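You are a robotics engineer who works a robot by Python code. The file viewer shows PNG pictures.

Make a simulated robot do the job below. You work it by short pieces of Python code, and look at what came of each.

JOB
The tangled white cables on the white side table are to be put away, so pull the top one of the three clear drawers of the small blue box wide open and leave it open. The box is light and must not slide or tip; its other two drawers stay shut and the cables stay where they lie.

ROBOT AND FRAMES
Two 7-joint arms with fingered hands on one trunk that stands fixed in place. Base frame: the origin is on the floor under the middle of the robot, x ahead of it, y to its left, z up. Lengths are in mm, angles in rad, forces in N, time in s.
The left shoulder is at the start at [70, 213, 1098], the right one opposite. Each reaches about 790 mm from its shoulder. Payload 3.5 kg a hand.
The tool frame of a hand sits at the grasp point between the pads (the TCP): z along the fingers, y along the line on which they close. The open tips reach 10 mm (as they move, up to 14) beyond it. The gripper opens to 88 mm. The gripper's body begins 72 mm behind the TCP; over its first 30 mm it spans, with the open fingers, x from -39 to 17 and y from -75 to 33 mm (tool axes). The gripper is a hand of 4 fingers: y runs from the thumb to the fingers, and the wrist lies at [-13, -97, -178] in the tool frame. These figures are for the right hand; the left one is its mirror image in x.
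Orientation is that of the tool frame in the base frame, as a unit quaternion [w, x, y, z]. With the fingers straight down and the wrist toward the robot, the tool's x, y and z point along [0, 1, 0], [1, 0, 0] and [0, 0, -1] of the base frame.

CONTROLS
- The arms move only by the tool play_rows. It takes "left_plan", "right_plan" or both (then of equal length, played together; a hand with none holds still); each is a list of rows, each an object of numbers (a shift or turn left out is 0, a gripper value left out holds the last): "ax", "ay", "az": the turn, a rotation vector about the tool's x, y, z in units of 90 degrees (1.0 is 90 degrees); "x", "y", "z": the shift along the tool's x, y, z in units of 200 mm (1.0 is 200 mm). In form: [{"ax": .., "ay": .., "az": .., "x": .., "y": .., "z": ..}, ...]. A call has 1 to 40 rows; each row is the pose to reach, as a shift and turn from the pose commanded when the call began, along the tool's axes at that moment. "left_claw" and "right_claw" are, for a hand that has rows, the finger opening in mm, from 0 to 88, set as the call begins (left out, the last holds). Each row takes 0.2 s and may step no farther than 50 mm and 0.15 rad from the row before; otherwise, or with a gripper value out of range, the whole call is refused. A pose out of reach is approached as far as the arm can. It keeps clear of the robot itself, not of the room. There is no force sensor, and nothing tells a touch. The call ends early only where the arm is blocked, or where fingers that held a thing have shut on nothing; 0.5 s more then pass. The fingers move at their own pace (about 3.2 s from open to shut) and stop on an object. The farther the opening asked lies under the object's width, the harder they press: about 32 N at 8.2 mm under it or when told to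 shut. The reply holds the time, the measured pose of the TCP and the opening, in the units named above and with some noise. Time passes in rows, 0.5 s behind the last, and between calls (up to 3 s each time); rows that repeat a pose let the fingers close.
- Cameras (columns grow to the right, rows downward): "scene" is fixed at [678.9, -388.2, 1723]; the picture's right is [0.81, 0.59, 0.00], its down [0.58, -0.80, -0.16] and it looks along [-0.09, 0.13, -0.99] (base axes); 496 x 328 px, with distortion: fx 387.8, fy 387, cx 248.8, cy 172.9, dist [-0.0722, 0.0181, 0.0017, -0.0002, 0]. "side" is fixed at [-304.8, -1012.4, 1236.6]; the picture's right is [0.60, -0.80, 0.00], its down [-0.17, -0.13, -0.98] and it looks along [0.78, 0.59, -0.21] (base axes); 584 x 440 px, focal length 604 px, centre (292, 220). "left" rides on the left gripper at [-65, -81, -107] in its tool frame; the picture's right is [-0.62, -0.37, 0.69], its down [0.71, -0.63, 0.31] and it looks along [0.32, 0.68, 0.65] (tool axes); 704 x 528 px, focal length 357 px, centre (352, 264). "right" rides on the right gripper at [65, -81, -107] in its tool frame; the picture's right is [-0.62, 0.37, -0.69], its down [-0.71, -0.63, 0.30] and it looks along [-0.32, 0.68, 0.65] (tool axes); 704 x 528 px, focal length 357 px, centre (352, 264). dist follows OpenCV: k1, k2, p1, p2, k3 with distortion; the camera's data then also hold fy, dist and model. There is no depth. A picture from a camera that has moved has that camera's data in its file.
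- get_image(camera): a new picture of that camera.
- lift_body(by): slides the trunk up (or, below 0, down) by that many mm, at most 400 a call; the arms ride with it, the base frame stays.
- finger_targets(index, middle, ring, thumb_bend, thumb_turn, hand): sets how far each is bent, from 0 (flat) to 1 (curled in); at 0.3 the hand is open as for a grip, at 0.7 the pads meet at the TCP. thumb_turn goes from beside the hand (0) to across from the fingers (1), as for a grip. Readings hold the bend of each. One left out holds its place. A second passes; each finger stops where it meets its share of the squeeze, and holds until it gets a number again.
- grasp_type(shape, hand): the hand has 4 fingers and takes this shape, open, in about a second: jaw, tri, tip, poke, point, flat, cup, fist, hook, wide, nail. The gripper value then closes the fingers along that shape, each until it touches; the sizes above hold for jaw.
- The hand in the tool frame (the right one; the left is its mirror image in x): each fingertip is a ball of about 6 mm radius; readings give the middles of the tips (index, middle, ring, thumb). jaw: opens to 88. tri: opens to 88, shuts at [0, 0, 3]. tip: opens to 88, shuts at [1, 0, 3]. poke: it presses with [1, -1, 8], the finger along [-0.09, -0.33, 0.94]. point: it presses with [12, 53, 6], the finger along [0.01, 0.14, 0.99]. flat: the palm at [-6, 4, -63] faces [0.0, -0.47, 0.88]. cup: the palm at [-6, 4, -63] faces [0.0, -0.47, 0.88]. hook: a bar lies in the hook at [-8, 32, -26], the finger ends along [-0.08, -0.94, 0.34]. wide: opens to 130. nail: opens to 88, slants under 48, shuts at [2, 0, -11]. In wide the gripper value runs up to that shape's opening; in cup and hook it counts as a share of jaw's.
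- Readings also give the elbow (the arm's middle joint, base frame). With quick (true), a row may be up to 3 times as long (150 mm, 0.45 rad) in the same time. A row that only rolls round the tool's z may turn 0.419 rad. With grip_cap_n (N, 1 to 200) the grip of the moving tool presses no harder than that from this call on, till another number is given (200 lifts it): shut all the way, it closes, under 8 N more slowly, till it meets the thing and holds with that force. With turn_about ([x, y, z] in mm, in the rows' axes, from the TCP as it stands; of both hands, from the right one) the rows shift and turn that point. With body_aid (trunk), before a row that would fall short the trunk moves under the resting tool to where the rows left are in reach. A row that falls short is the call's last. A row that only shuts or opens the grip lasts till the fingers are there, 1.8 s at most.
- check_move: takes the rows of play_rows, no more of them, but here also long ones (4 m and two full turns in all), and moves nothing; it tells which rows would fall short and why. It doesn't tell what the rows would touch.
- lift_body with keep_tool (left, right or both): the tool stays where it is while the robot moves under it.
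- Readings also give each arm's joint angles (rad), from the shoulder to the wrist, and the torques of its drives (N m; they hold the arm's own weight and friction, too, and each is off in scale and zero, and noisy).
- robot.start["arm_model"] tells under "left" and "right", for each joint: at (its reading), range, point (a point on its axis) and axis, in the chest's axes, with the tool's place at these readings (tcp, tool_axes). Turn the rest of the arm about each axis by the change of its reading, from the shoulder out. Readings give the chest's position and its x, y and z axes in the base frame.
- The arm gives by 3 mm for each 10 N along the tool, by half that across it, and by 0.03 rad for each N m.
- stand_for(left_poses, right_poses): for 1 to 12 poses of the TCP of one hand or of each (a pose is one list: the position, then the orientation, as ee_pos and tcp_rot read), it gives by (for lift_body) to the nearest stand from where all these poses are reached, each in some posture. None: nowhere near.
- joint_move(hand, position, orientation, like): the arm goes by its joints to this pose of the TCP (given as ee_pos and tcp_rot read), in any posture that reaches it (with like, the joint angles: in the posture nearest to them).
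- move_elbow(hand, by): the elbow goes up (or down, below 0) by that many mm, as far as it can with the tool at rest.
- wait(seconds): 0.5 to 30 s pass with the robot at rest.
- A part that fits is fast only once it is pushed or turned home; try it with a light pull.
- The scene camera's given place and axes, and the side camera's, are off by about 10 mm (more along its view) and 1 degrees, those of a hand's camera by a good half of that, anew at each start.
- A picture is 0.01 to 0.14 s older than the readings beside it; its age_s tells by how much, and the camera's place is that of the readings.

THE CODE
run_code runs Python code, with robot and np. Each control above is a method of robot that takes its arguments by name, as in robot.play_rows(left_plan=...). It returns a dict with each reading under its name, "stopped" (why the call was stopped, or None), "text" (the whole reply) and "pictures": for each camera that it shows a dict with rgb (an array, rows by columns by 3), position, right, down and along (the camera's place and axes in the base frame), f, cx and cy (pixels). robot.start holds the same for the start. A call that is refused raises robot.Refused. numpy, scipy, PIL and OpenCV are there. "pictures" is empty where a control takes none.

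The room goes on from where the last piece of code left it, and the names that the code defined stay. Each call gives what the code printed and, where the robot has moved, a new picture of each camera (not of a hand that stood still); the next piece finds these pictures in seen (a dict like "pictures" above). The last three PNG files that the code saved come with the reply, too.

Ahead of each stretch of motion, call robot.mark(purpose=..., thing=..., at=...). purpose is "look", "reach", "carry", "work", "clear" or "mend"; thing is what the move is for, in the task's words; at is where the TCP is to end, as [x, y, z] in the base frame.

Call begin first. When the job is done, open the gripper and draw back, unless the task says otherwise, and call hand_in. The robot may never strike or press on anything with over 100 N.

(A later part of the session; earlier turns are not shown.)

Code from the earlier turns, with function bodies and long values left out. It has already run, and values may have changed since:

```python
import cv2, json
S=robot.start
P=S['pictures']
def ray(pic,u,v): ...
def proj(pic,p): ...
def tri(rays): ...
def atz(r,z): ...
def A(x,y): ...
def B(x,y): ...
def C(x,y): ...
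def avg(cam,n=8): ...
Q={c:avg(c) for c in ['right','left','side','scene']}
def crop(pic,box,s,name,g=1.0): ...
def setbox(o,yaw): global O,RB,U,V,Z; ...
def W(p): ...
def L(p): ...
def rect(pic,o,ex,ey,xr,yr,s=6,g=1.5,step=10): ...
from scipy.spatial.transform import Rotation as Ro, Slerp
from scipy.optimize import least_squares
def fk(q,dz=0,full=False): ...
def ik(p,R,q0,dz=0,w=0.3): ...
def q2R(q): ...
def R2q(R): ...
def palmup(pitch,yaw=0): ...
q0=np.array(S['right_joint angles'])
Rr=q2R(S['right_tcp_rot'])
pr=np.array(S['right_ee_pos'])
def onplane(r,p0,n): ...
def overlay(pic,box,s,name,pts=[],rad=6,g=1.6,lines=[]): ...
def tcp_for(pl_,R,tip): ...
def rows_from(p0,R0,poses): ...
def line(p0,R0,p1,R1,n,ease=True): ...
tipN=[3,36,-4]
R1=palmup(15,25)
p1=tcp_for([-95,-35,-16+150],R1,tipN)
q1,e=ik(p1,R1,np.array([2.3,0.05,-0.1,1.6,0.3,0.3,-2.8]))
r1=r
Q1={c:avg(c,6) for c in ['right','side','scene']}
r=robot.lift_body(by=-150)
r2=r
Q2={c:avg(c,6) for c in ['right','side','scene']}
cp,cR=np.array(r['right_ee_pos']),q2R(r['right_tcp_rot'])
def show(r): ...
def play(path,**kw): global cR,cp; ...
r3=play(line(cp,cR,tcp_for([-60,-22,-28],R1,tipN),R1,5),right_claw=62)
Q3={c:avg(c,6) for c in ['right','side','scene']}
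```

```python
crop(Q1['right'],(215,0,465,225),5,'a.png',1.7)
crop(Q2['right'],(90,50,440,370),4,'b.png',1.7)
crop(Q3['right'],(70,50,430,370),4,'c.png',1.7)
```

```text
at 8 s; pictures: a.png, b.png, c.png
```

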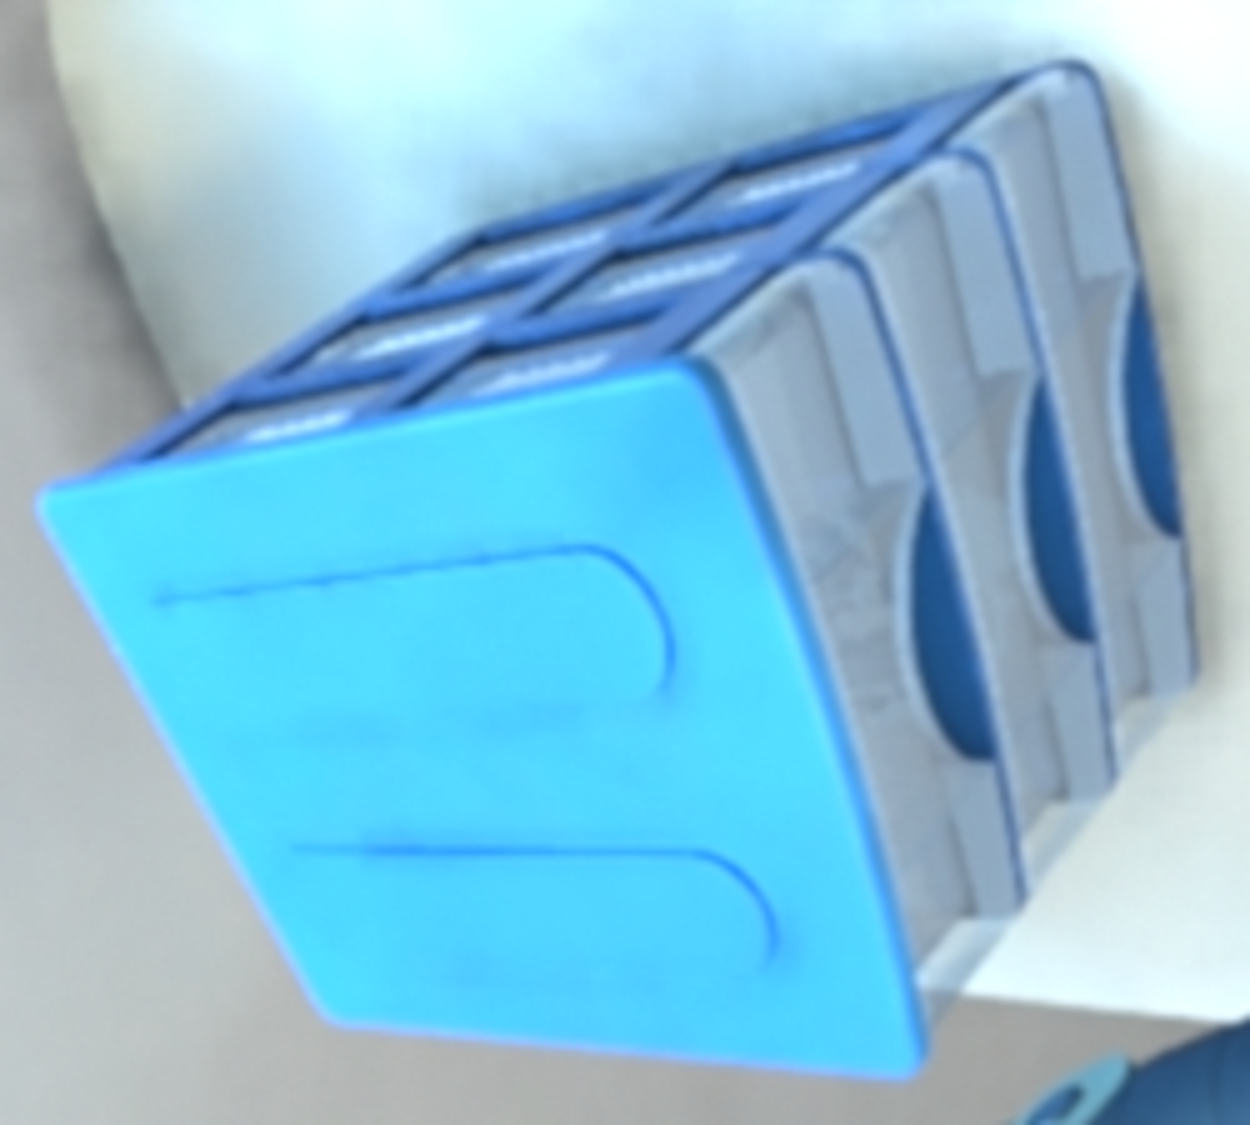

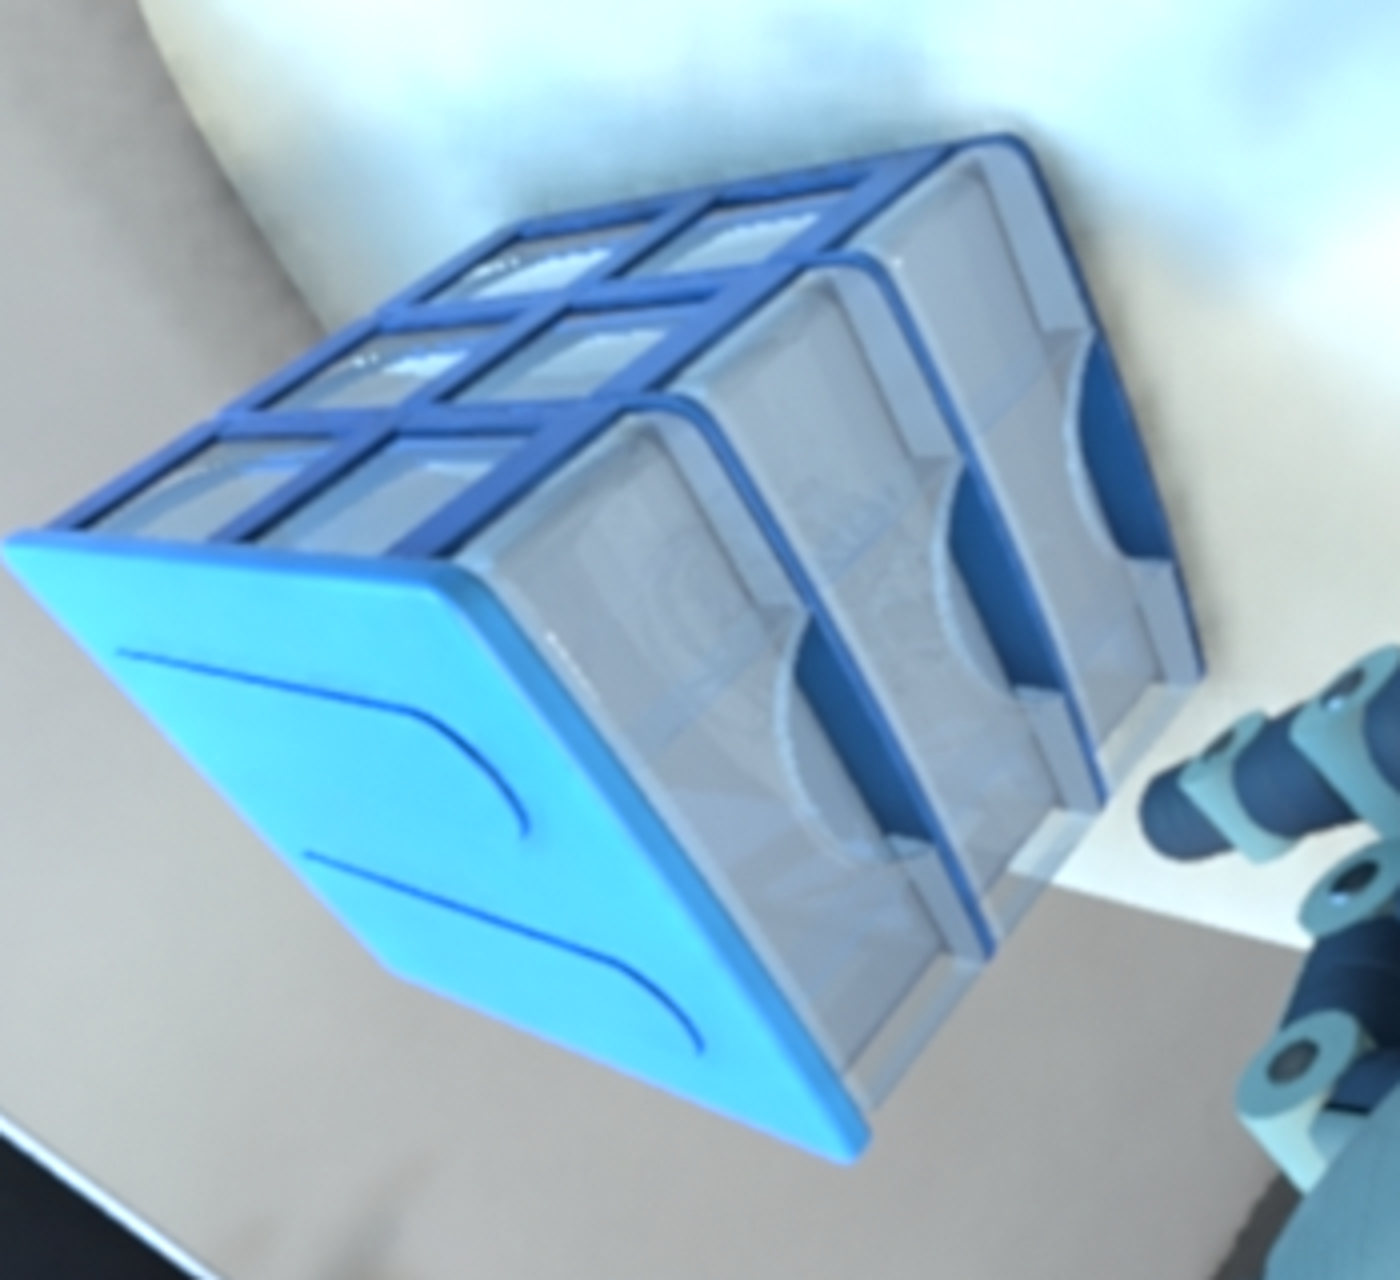

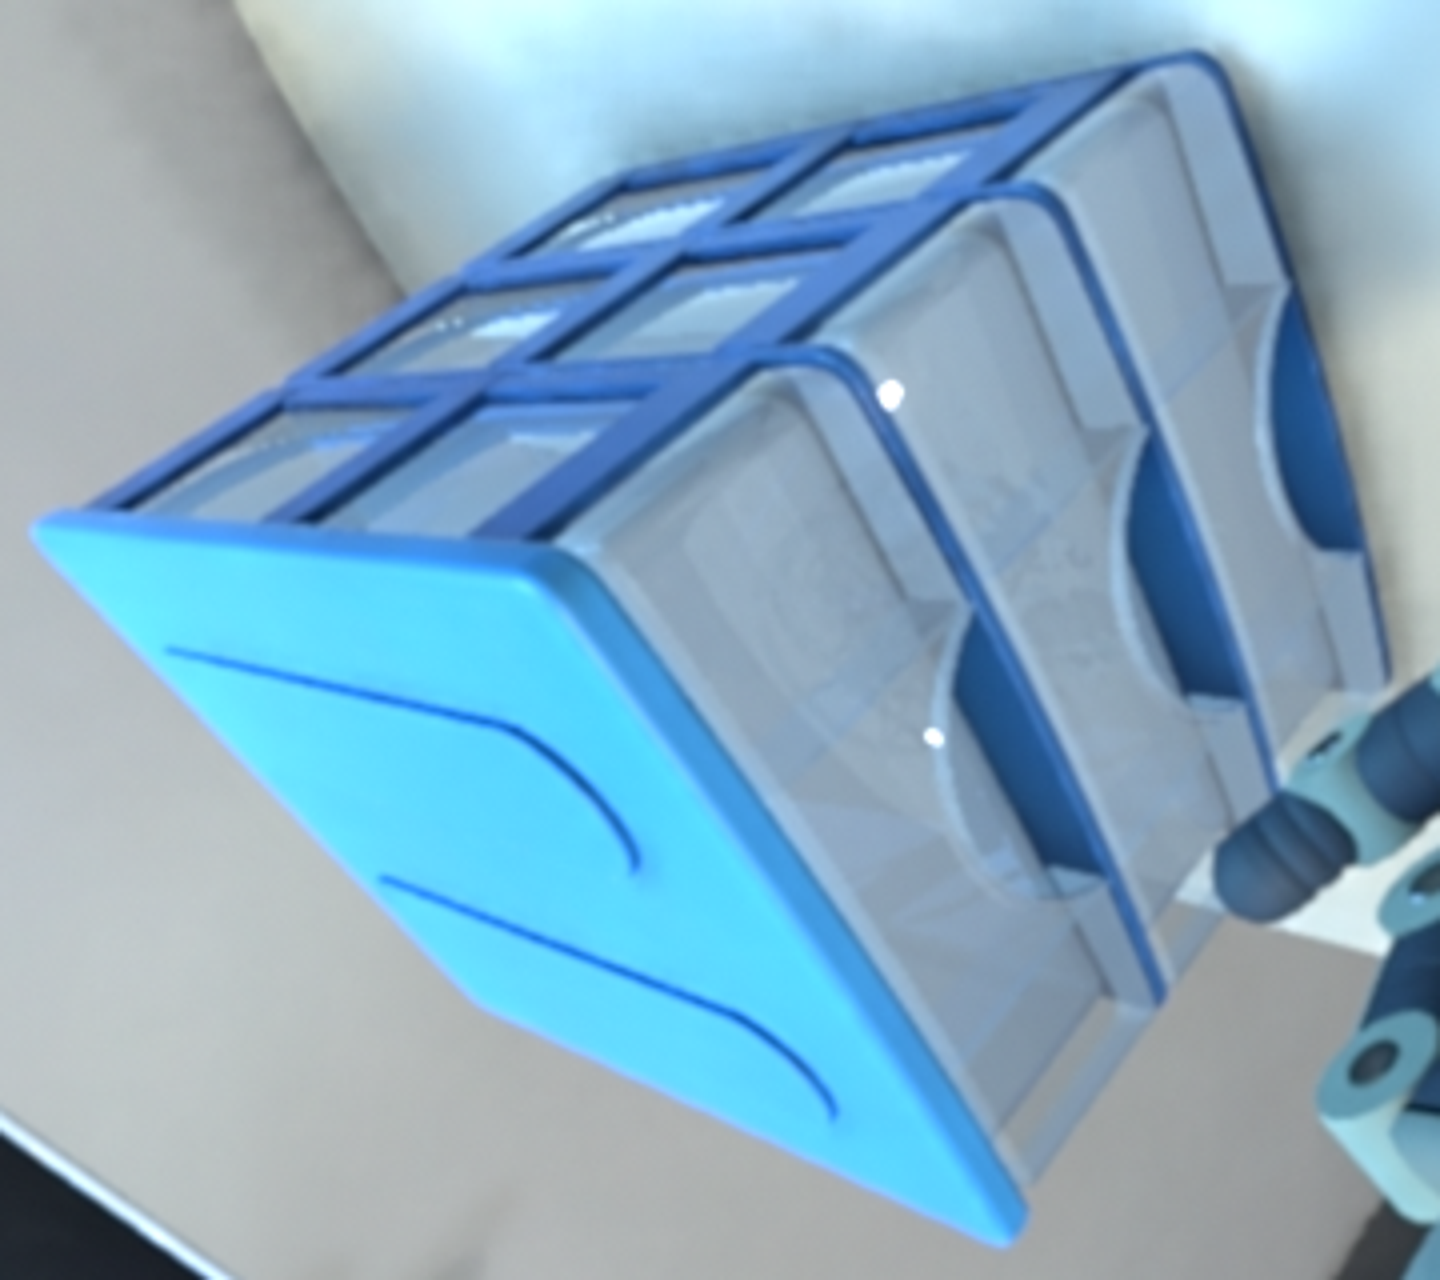

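```python
def cv_(o,s,d): return {k:(o[0]+v[0]/s-.5,o[1]+v[1]/s-.5) for k,v in d.items()}
ob0=cv_((295,70),9,dict(n1R=(487,682),n2R=(315,806),n3R=(168,922),n1L=(421,422),n2L=(260,568),n3L=(116,692)))
ob0.update(cv_((280,60),6,dict(x1=(655,705),x2=(533,785),BR=(958,688),BL=(848,313),FL=(480,103))))
ob1=cv_((215,0),5,dict(n1R=(925,487),n2R=(1038,378),n3R=(1136,278),n1L=(990,760),n2L=(1093,642),n3L=(1178,537),x1=(487,337),x2=(615,243),BR=(36,500),BL=(330,1024),FL=(912,1078),w1=(868,484),w2=(985,374),w3=(1086,277)))
ob2=cv_((90,50),4,dict(n1R=(808,610),n2R=(962,461),n3R=(1092,335),n1L=(925,838),n2L=(1058,688),n3L=(1168,558),x1=(402,415),x2=(567,297),BR=(0,545),BL=(390,970),FL=(848,1165),w1=(757,606),w2=(912,457),w3=(1043,332)))
ob3=cv_((70,50),4,dict(n1R=(972,606),n2R=(1148,430),n3R=(1288,290),n1L=(1100,874),n2L=(1240,697),n3L=(1358,550),x1=(495,375),x2=(690,243),BR=(30,528),BL=(478,1003),FL=(1003,1247),w1=(905,600),w2=(1085,428),w3=(1228,287)))
views=[(Q['right'],ob0),(Q1['right'],ob1),(Q2['right'],ob2),(Q3['right'],ob3)]
def camR(p): return np.c_[p['right'],p['down'],p['along']]
def fix(pic,x):
    R=camR(pic);p=dict(pic);p['position']=pic['position']+R@x[:3];R=R@Ro.from_rotvec(x[3:6]).as_matrix()
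    p['right'],p['down'],p['along']=R.T;return p
def pj(pic,p):
    c=(np.array(p)-pic['position'])@camR(pic);return c[...,:2]/c[...,2:]*pic['f']+[pic['cx'],pic['cy']]
ts=[];Rs=[]
for pic,rr in [(P['right'],S),(Q1['right'],r1),(Q2['right'],r2),(Q3['right'],r3)]:
    R=q2R(rr['right_tcp_rot']);ts.append(R.T@(pic['position']-rr['right_ee_pos']));Rs.append(R.T@camR(pic))
print(np.array(ts))
Rc=Ro.from_matrix(Rs).mean().as_matrix()
TC=dict(position=np.mean(ts,0),right=Rc[:,0],down=Rc[:,1],along=Rc[:,2],f=357.1,cx=352.,cy=264.)
tips=[([5.6,48.5,2.3],(379.8,244.8),1),([-9.1,50.1,2.7],(396.5,267.5),1),([-23,50,-.6],(419,284.5),1),([.6,48,2.1],(386,253.2),1),([-.2,36.1,-2.7],(385,267.7),1),([-.1,-49.6,1],(275,481),.25)]
def BA(views,tips):
    names=sorted({k for _,o in views for k in o})
    X0=np.array([tri([ray(p,*o[k]) for p,o in views if k in o])[0] for k in names]);nv=len(views)
    def f(x):
        X=x[6+6*nv:].reshape(-1,3);res=[]
        for i,(p,o) in enumerate(views):
            c=fix(fix(p,x[:6]),x[6+6*i:12+6*i])
            for k,uv in o.items(): res+=list((pj(c,X[names.index(k)])-uv)*(0.6 if k in('BR','BL','FL','x1','x2') else 1.2))
        c=fix(TC,x[:6])
        for t,uv,w in tips: res+=list((pj(c,t)-uv)*w)
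        res+=list(x[:3]/8)+list(x[3:6]/0.012)
        e=x[6:6+6*nv].reshape(-1,6);res+=list((e[:,:3]/0.4).ravel())+list((e[:,3:]/0.002).ravel())
        return np.array(res)
    s=least_squares(f,np.r_[np.zeros(6+6*nv),X0.ravel()],x_scale='jac')
    sd=np.sqrt(np.diag(np.linalg.inv(s.jac.T@s.jac)))
    print('cam',s.x[:6],sd[:6],'rms',np.sqrt(np.mean(s.fun**2)),np.abs(s.fun).max())
    print([np.round(pj(fix(TC,s.x[:6]),t)-uv,1) for t,uv,w in tips])
    X=dict(zip(names,s.x[6+6*nv:].reshape(-1,3)))
    return s.x[:6],s.x[6:6+6*nv].reshape(-1,6),X
xc,ev,X=BA(views,tips)
print(ev)
for k,v in X.items(): print(k,v,L(v))
```

```text
[[  65.468  -81.461 -108.293]
 [  64.85   -82.082 -107.739]
 [  65.705  -81.579 -106.617]
 [  65.088  -83.853 -105.838]]
cam [-2.924  3.006 19.446  0.005  0.003 -0.006] [0.725 0.525 1.396 0.003 0.004 0.006] rms 0.5137038102595065 2.4307680962673417
[array([-1.5,  0.1]), array([ 0.8, -1.2]), array([0.5, 0.9]), array([-1.2,  0.3]), array([0.8, 0.5]), array([ 1.5, -3.7])]
[[ 0.083 -0.038 -0.009  0.001  0.001  0.001]
 [-0.1   -0.021  0.036 -0.    -0.001 -0.   ]
 [-0.251  0.415 -0.096 -0.002 -0.002 -0.001]
 [ 0.428 -0.447  0.052  0.002  0.002  0.   ]]
BL [ 939.041 -483.104  874.594] [170.075  65.477  -5.406]
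BR [ 853.441 -578.858  874.112] [172.775 -62.931  -5.888]
FL [ 813.64  -371.137  874.104] [ 2.002 61.842 -5.896]
n1L [ 786.35  -398.199  825.827] [  0.499  23.438 -54.173]
n1R [ 752.108 -436.259  825.396] [  1.414 -27.75  -54.604]
n2L [ 785.91 -398.08  781.3 ] [  0.096  23.225 -98.7  ]
n2R [ 751.934 -436.181  781.024] [  1.233 -27.812 -98.976]
n3L [ 785.716 -398.262  737.115] [   0.079   22.96  -142.885]
n3R [ 750.134 -436.051  739.03 ] [  -0.172  -28.944 -140.97 ]
w1 [ 756.999 -443.984  828.343] [ 10.259 -30.064 -51.657]
w2 [ 756.071 -443.93   784.718] [  9.543 -30.657 -95.282]
w3 [ 754.949 -444.083  742.031] [   8.827  -31.535 -137.969]
x1 [ 789.13  -519.808  826.149] [ 85.469 -63.605 -53.851]
x2 [ 789.245 -520.323  782.2  ] [ 85.905 -63.903 -97.8  ]
at 8 s; pictures: none, as the robot has not moved
```

```python
ps=[robot.get_image(camera='right')['pictures']['right'] for i in range(6)]
for p in ps: print(p['position'],p['along'])
print(seen['right']['position'],Q3['right']['position'])
print(r3['right_ee_pos'],r3['right_tcp_rot'],cp+cR@[65,-81,-107],np.array(r3['right_ee_pos'])+q2R(r3['right_tcp_rot'])@[65,-81,-107])
print(Rc.T, [Ro.from_matrix(Rc.T@R).as_rotvec() for R in Rs])
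print(r3['pictures'].keys())
n=(X['n1L']+X['n1R'])/2
d=X['n1L']+X['n2L']-X['n1R']-X['n2R'];print(np.degrees(np.arctan2(d[1],d[0]))-90)
d=X['BL']-X['BR'];print(np.degrees(np.arctan2(d[1],d[0]))-90)
d=(X['BL']+X['BR'])/2-n;print(np.degrees(np.arctan2(d[1],d[0])))
setbox(n,np.radians(-41.8))
cams=[fix(fix(p,xc),e) for (p,o),e in zip(views,ev)]
rect(cams[3],O,-V,Z,(-45,45),(-15,55),s=12,g=1.7,step=5).save('a.png')
rect(cams[1],O,-V,Z,(-45,45),(-15,55),s=12,g=1.7,step=5).save('b.png')
rect(cams[3],O,-V,U,(-45,45),(-15,45),s=12,g=1.7,step=5).save('c.png')
```

```text
[ 568.7 -409.2  940.5] [ 0.871  0.056 -0.488]
[ 568.7 -409.2  940.5] [ 0.871  0.056 -0.488]
[ 568.7 -409.2  940.5] [ 0.871  0.056 -0.488]
[ 568.7 -409.2  940.5] [ 0.871  0.056 -0.488]
[ 568.7 -409.2  940.5] [ 0.871  0.056 -0.488]
[ 568.7 -409.2  940.5] [ 0.871  0.056 -0.488]
[ 568.7 -409.2  940.5] [ 568.7 -409.2  940.5]
[706.8, -385.6, 887.2] [-0.467, 0.358, -0.491, 0.643] [ 568.535 -409.034  938.355] [ 568.37  -409.007  937.442]
[[-0.621  0.368 -0.692]
 [-0.714 -0.63   0.305]
 [-0.324  0.684  0.654]] [array([-0.001, -0.   , -0.003]), array([-0.001,  0.   ,  0.001]), array([0.001, 0.003, 0.001]), array([ 0.001, -0.003,  0.001])]
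dict_keys([])
-41.85020703377913
-41.79556186258935
-41.847663615750804
at 8 s; pictures: a.png, b.png, c.png
```

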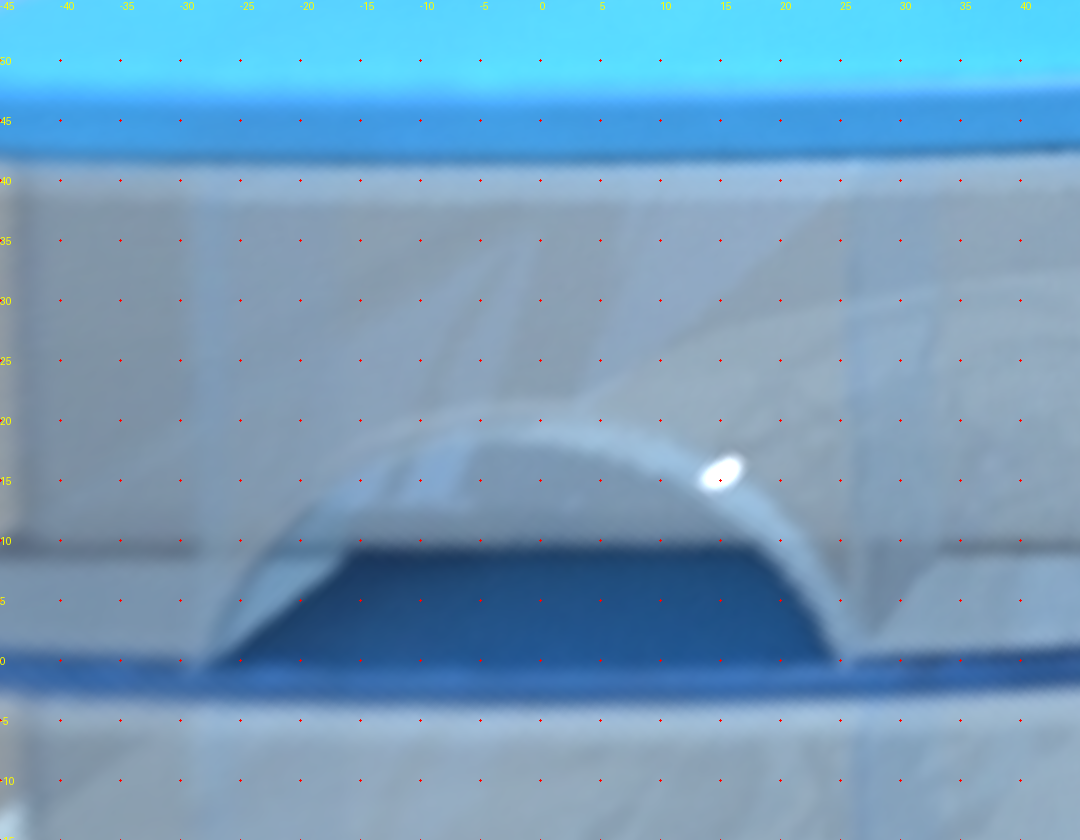

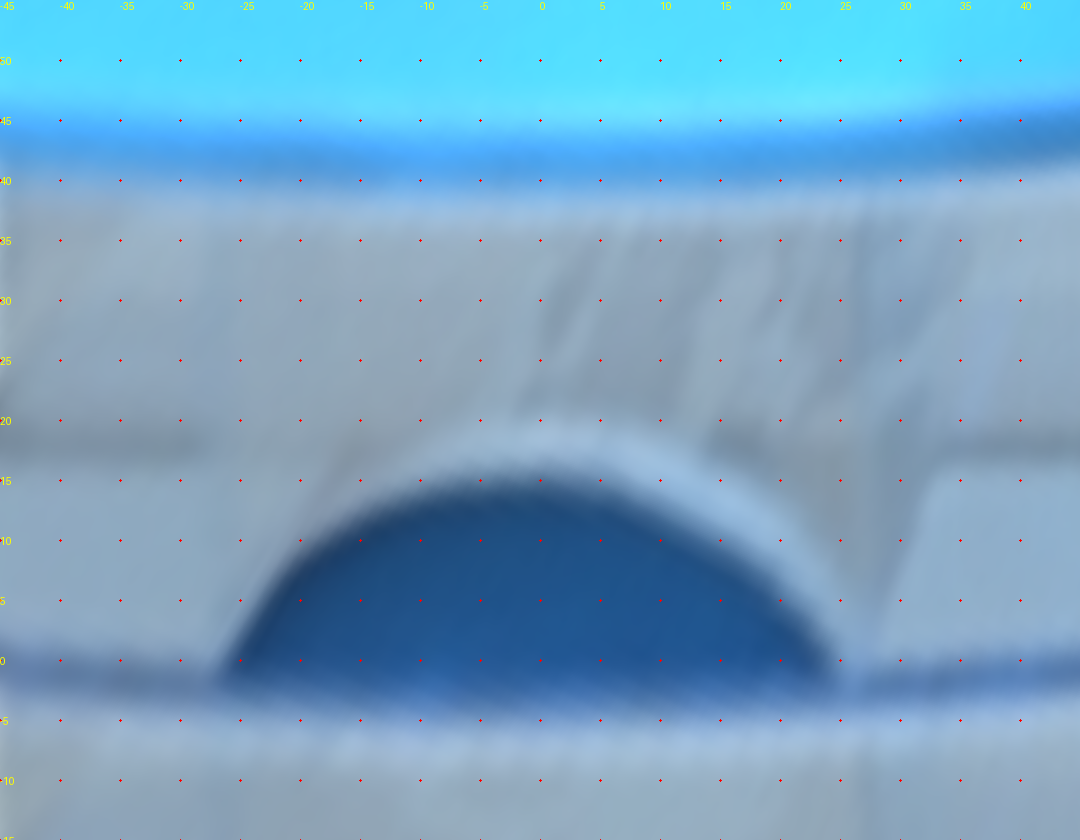

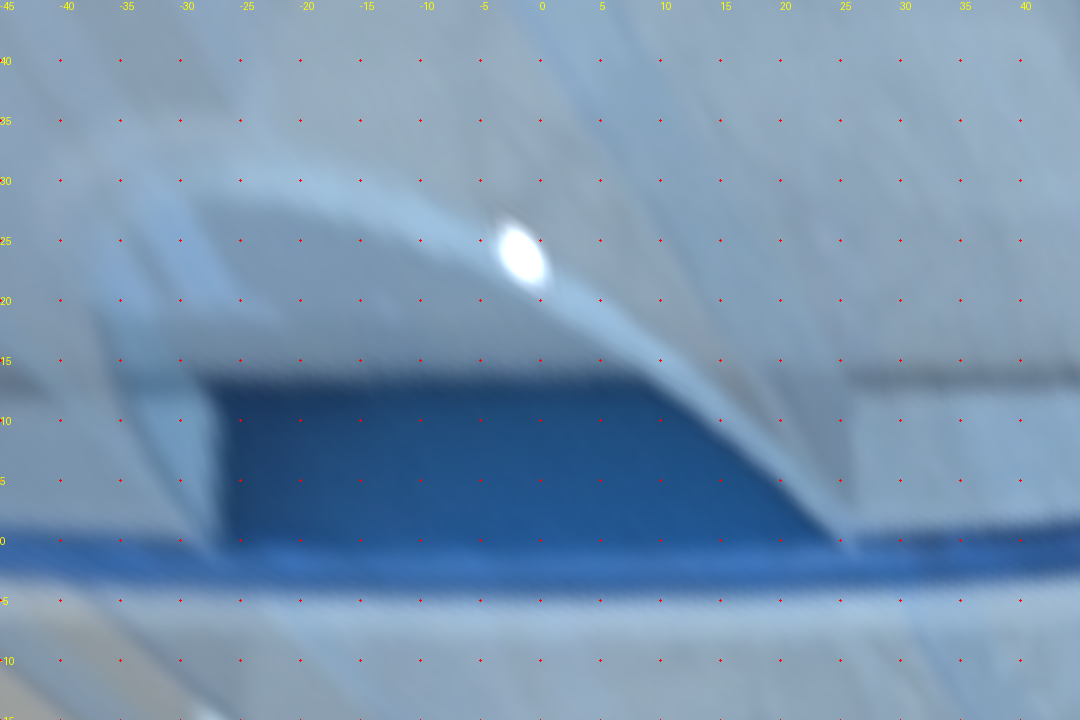

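```python
r=robot.wait(seconds=0.5);show(r)
g=robot.get_image(camera='right');print(g['text']);p=g['pictures']['right']
R=q2R(r['right_tcp_rot']);print(p['position'],R.T@(p['position']-r['right_ee_pos']))
Q3b={c:avg(c,6) for c in ['right','side']}
def shift(a,b,box):
    x0,y0,x1,y1=box
    A_=a['rgb'][y0:y1,x0:x1].astype(np.float32).mean(2);B_=b['rgb'][y0:y1,x0:x1].astype(np.float32).mean(2)
    return cv2.findTransformECC(A_,B_,np.eye(2,3,dtype=np.float32),cv2.MOTION_TRANSLATION,(3,100,1e-6),None,3)[1][:,2]
print(shift(Q3['right'],Q3b['right'],(240,120,360,260)))
crop(Q3b['right'],(355,185,505,295),8,'a.png',2.2)
crop(Q3b['side'],(315,265,365,305),20,'b.png',2.2)
crop(Q2['right'],(355,185,505,295),8,'c.png',2.2)
```

```text
None t 8.8 tcp [ 706.7 -385.5  887.2] err [-0.155  0.131 -0.609] [-0.003 -0.003 -0.001] tip [-0.2, 36.1, -2.7] tipL [-61.538 -15.128  26.044] w 61.5 [0.45, 0.93, 0.95, 0.38, 1.0] 
 q [2.26, -0.094, -0.431, 1.553, -0.058, 0.414, -2.772] tau [14.45, -1.02, -2.76, -4.05, 0.53, 0.57, -0.09] [3.4, -0.0, 947.7]
taken
[ 568.6 -409.1  940.5] [  65.353  -83.857 -105.672]
[-0.285 -0.   ]
at 9 s; pictures: scene, side, a.png, b.png, c.png
```

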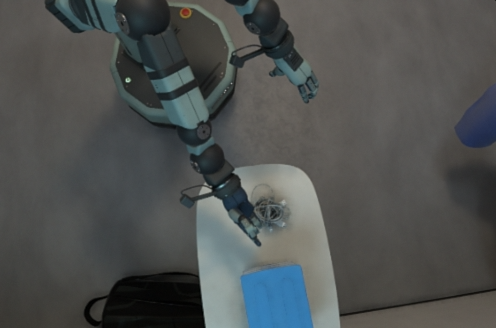

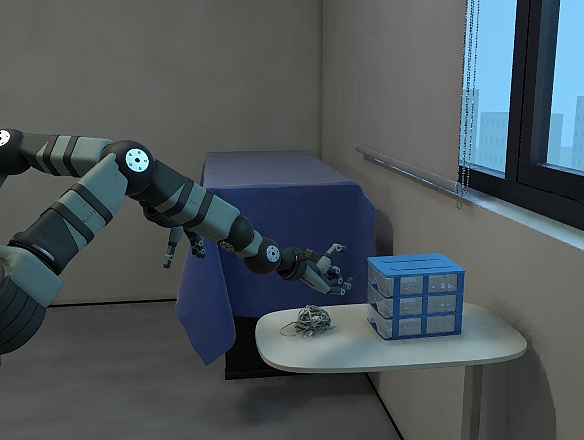

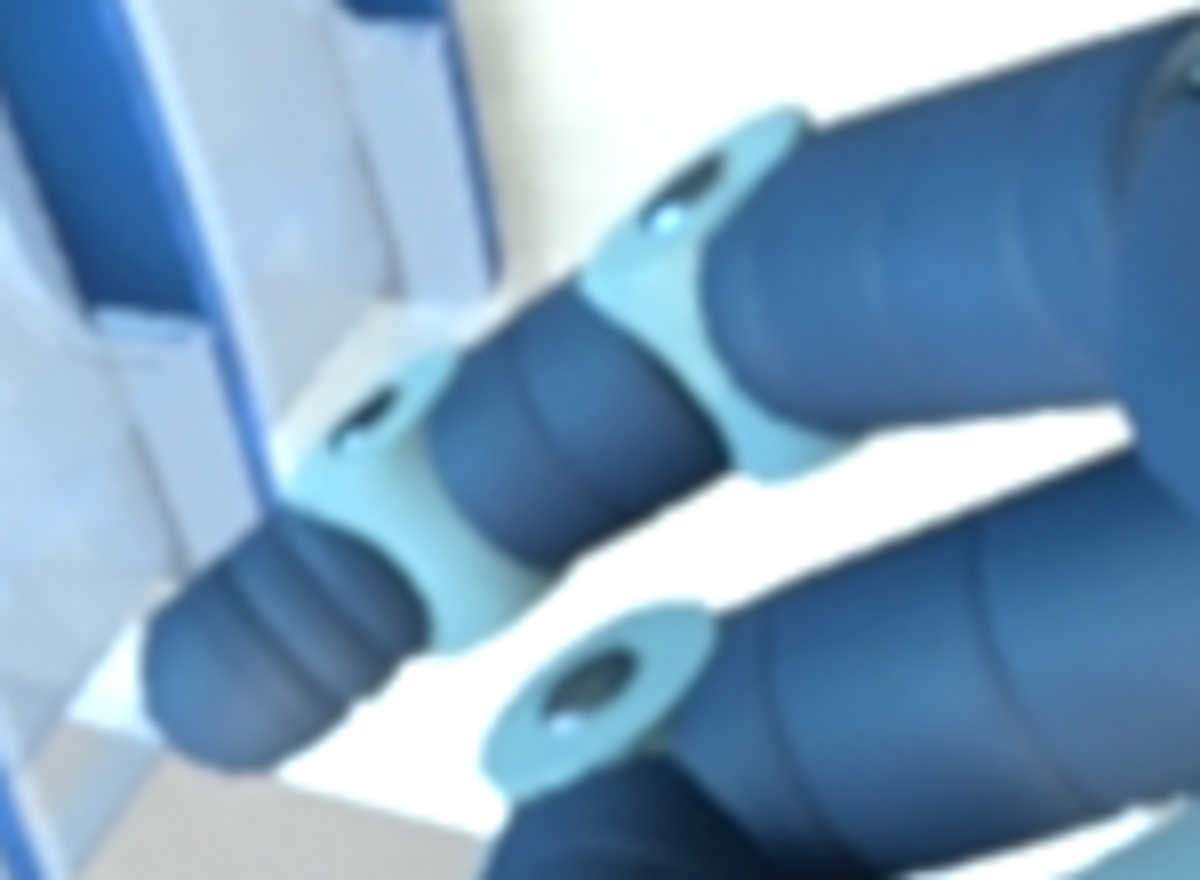

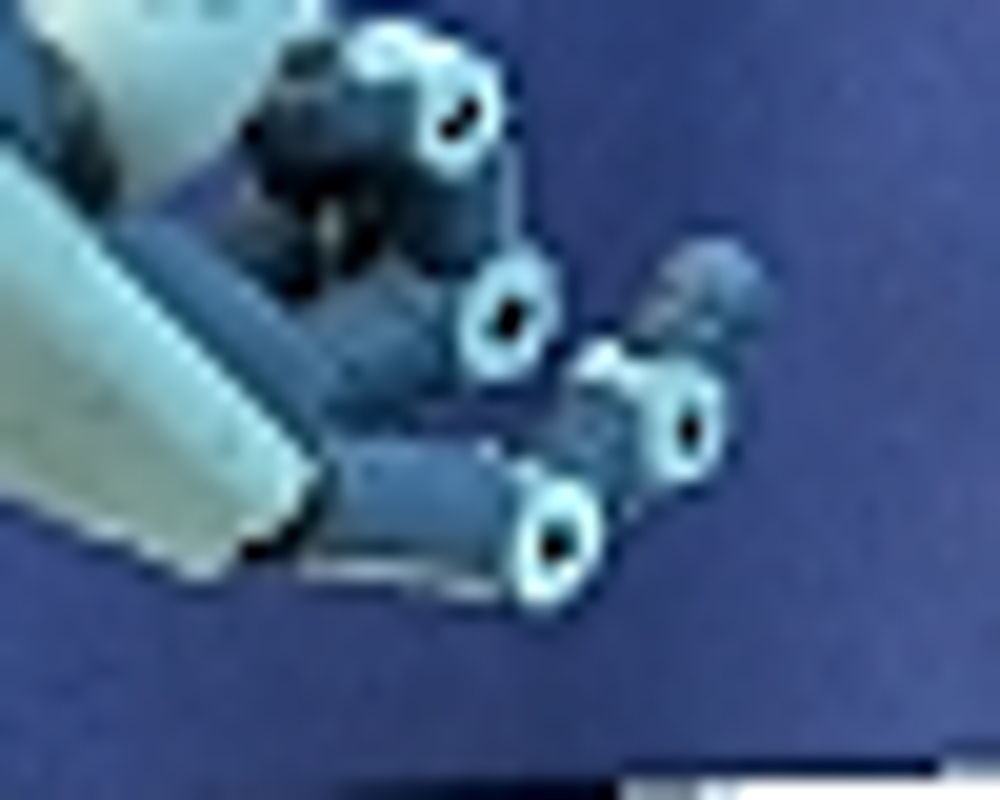

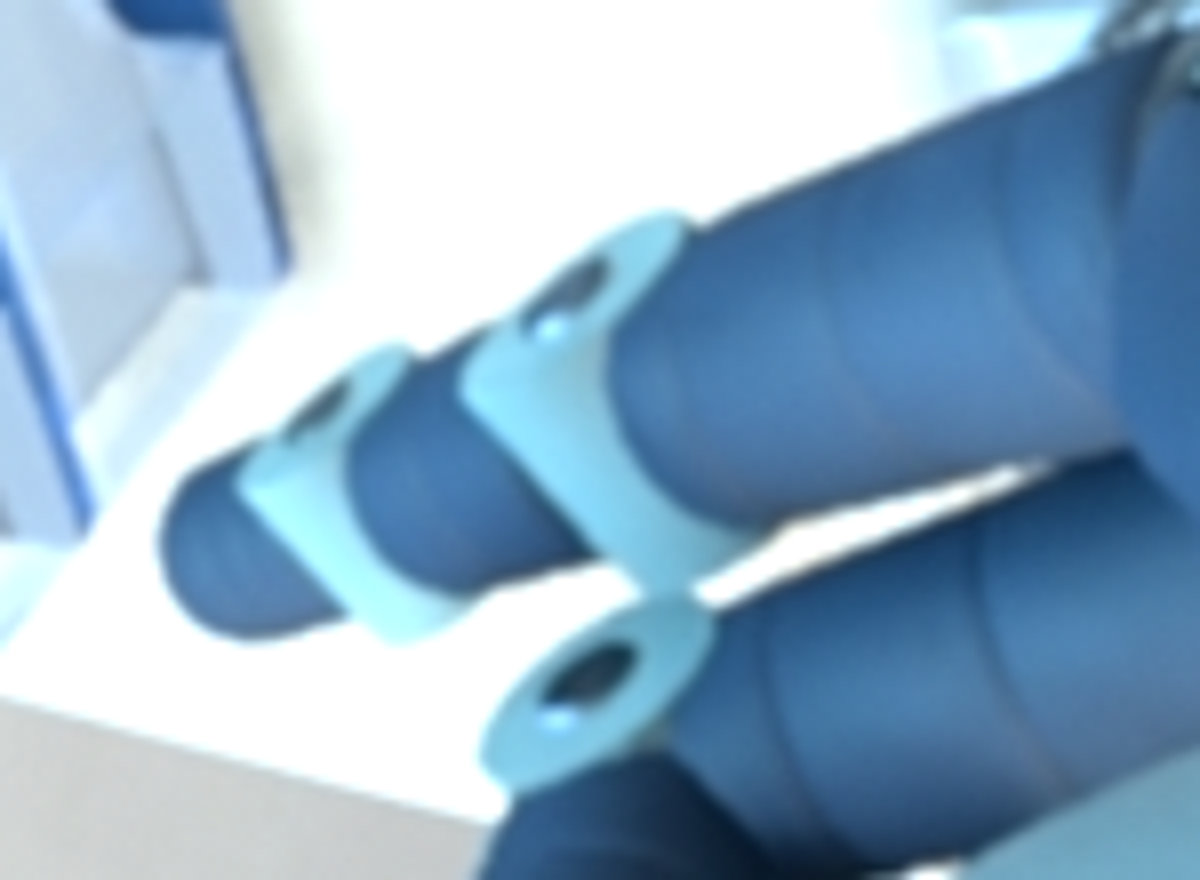

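```python
TCf=fix(TC,xc)
def tool_from_cam(c):
    R=camR(c)@camR(TCf).T;return c['position']-R@TCf['position'],R
pt,Rt=tool_from_cam(cams[3]);print(pt,r['right_ee_pos'])
tipw=pt+Rt@[-.2,36.1,-2.7];print('tip',L(tipw))
sd=Q3b['side']
off=np.array([315+717/20-.5,265+295/20-.5])-pj(sd,tipw);print('side off tip',off)
for k,xy in dict(x1=(597,413),x2=(590,570),BR=(880,245),BL=(700,127),FL=(192,160)).items():
    print(k,np.array([340+xy[0]/7-.5,235+xy[1]/7-.5])-pj(sd,X[k]))
for k,xy in dict(n1L=(131,410),n1R=(222,503),n2R=(217,750),n3R=(210,985),n3L=(120,878)).items():
    print(k,np.array([360+xy[0]/12-.5,250+xy[1]/12-.5])-pj(sd,X[k]))
for nm,a,b in [('dip',(366,412),(688,430)),('pip',(688,187),(553,545))]:
    p,e=tri([ray(cams[3],355+a[0]/8-.5,185+a[1]/8-.5)]*5+[ray(sd,315+b[0]/20-.5-off[0],265+b[1]/20-.5-off[1])])
    print(nm,Rt.T@(p-pt),e[-2:],L(p))
for nm,a,x in [('dip88',(325,408),10),('pip88',(572,288),14),('dip62',(366,412),10),('pip62',(688,187),14)]:
    print(nm,[onplane(ray(TCf,355+a[0]/8-.5,185+a[1]/8-.5),np.array([x+d,0,0]),np.array([1,0,0])) for d in (-2,0,2)])
def arch(u=-0.7,h=19,du=0): 
    Rr_=(26**2+h*h)/(2*h)
    return [W([u+du,v,h-Rr_+np.sqrt(Rr_**2-v*v)]) for v in np.linspace(-26,26,25)]
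for c in cams: print(L(c['position']))
```

```text
[ 707.331 -385.99   888.261] [706.7, -385.5, 887.2]
tip [-60.798 -15.153  27.088]
side off tip [ 0.956 -2.359]
x1 [ 0.734 -3.577]
x2 [ 0.458 -1.591]
BR [-0.349 -2.694]
BL [ 0.622 -2.865]
FL [-0.233 -2.287]
n1L [-0.676 -2.481]
n1R [-0.857 -2.619]
n2R [-0.559 -2.333]
n3R [-0.066 -1.926]
n3L [-0.357 -2.44 ]
dip [  7.319  43.488 -13.677] [0.3, 1.3] [-65.707 -25.551  17.122]
pip [  9.717  46.276 -33.922] [0.4, 1.8] [-81.966 -35.339   9.173]
dip88 [array([  8.   ,  44.666, -10.714]), array([ 10.   ,  40.061, -13.903]), array([ 12.   ,  35.457, -17.093])]
pip88 [array([ 12.   ,  36.121, -31.194]), array([ 14.   ,  31.488, -33.778]), array([ 16.   ,  26.855, -36.363])]
dip62 [array([  8.   ,  42.025, -14.373]), array([ 10.   ,  37.525, -17.418]), array([ 12.   ,  33.024, -20.462])]
pip62 [array([ 12.   ,  41.021, -36.146]), array([ 14.   ,  36.178, -38.518]), array([ 16.   ,  31.335, -40.89 ])]
[-393.227 -321.276  306.082]
[-177.478 -126.93   270.949]
[-176.515 -127.728  120.369]
[-141.411 -114.585  108.474]
at 9 s; pictures: none, as the robot has not moved
```

```python
for nm,a,b in [('mpip',(355+592/8-.5,185+682/8-.5),(510,317)),('mdip',(70+1374/4-.5,50+1062/4-.5),(458,115))]:
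    p,e=tri([ray(cams[3],*a)]*5+[ray(sd,315+b[0]/20-.5-off[0],265+b[1]/20-.5-off[1])])
    print(nm,Rt.T@(p-pt),e[-2:],L(p)-L(tipw))
R2=palmup(13,23);tipH=np.array([0,39,-1.2])
chk=[(tcp_for([u,0,15],R2,tipH),R2) for u in [-40,-14,5,12,-20,-50,-80,-100,-120,-130,-140]]
print(robot.check_move(right_plan=rows_from(cp,cR,chk))['text'])
r4=play(line(cp,cR,tcp_for([-17,-6,10.5],R2,tipH),R2,6),right_claw=68)
Q4={c:avg(c,8) for c in ['right','side','scene']}
crop(Q4['right'],(270,130,510,370),5,'a.png',1.7)
crop(Q4['side'],(330,240,420,330),12,'b.png',1.9)
crop(Q4['scene'],(225,215,315,295),12,'c.png',1.9)
```

```text
mpip [ -2.896  27.891 -25.052] [0.3, 1.4] [-22.8    -7.064   2.107]
mdip [ -1.122   2.65  -27.13 ] [0.3, 1.7] [-29.959 -12.074  25.945]
every row is in reach
right fingertips at the last pose, as now bent (base frame): [[664.0, -323.0, 843.0], [623.0, -302.0, 872.0], [621.0, -287.0, 874.0], [648.0, -318.0, 914.0]]
None t 10.3 tcp [ 746.3 -406.8  874.2] err [ 0.941  1.12  -0.182] [ 0.    -0.002  0.005] tip [0.1, 40.4, 0.5] tipL [-15.138  -3.749   9.359] w 67.3 [0.4, 0.93, 0.95, 0.38, 1.0] 
 q [2.093, -0.086, -0.571, 1.286, -0.143, 0.274, -2.662] tau [15.46, -0.6, -3.15, -4.03, 0.73, 0.5, -0.14] [3.5, -0.3, 948.1]
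at 10 s; pictures: scene, right, side, a.png, b.png, c.png
```

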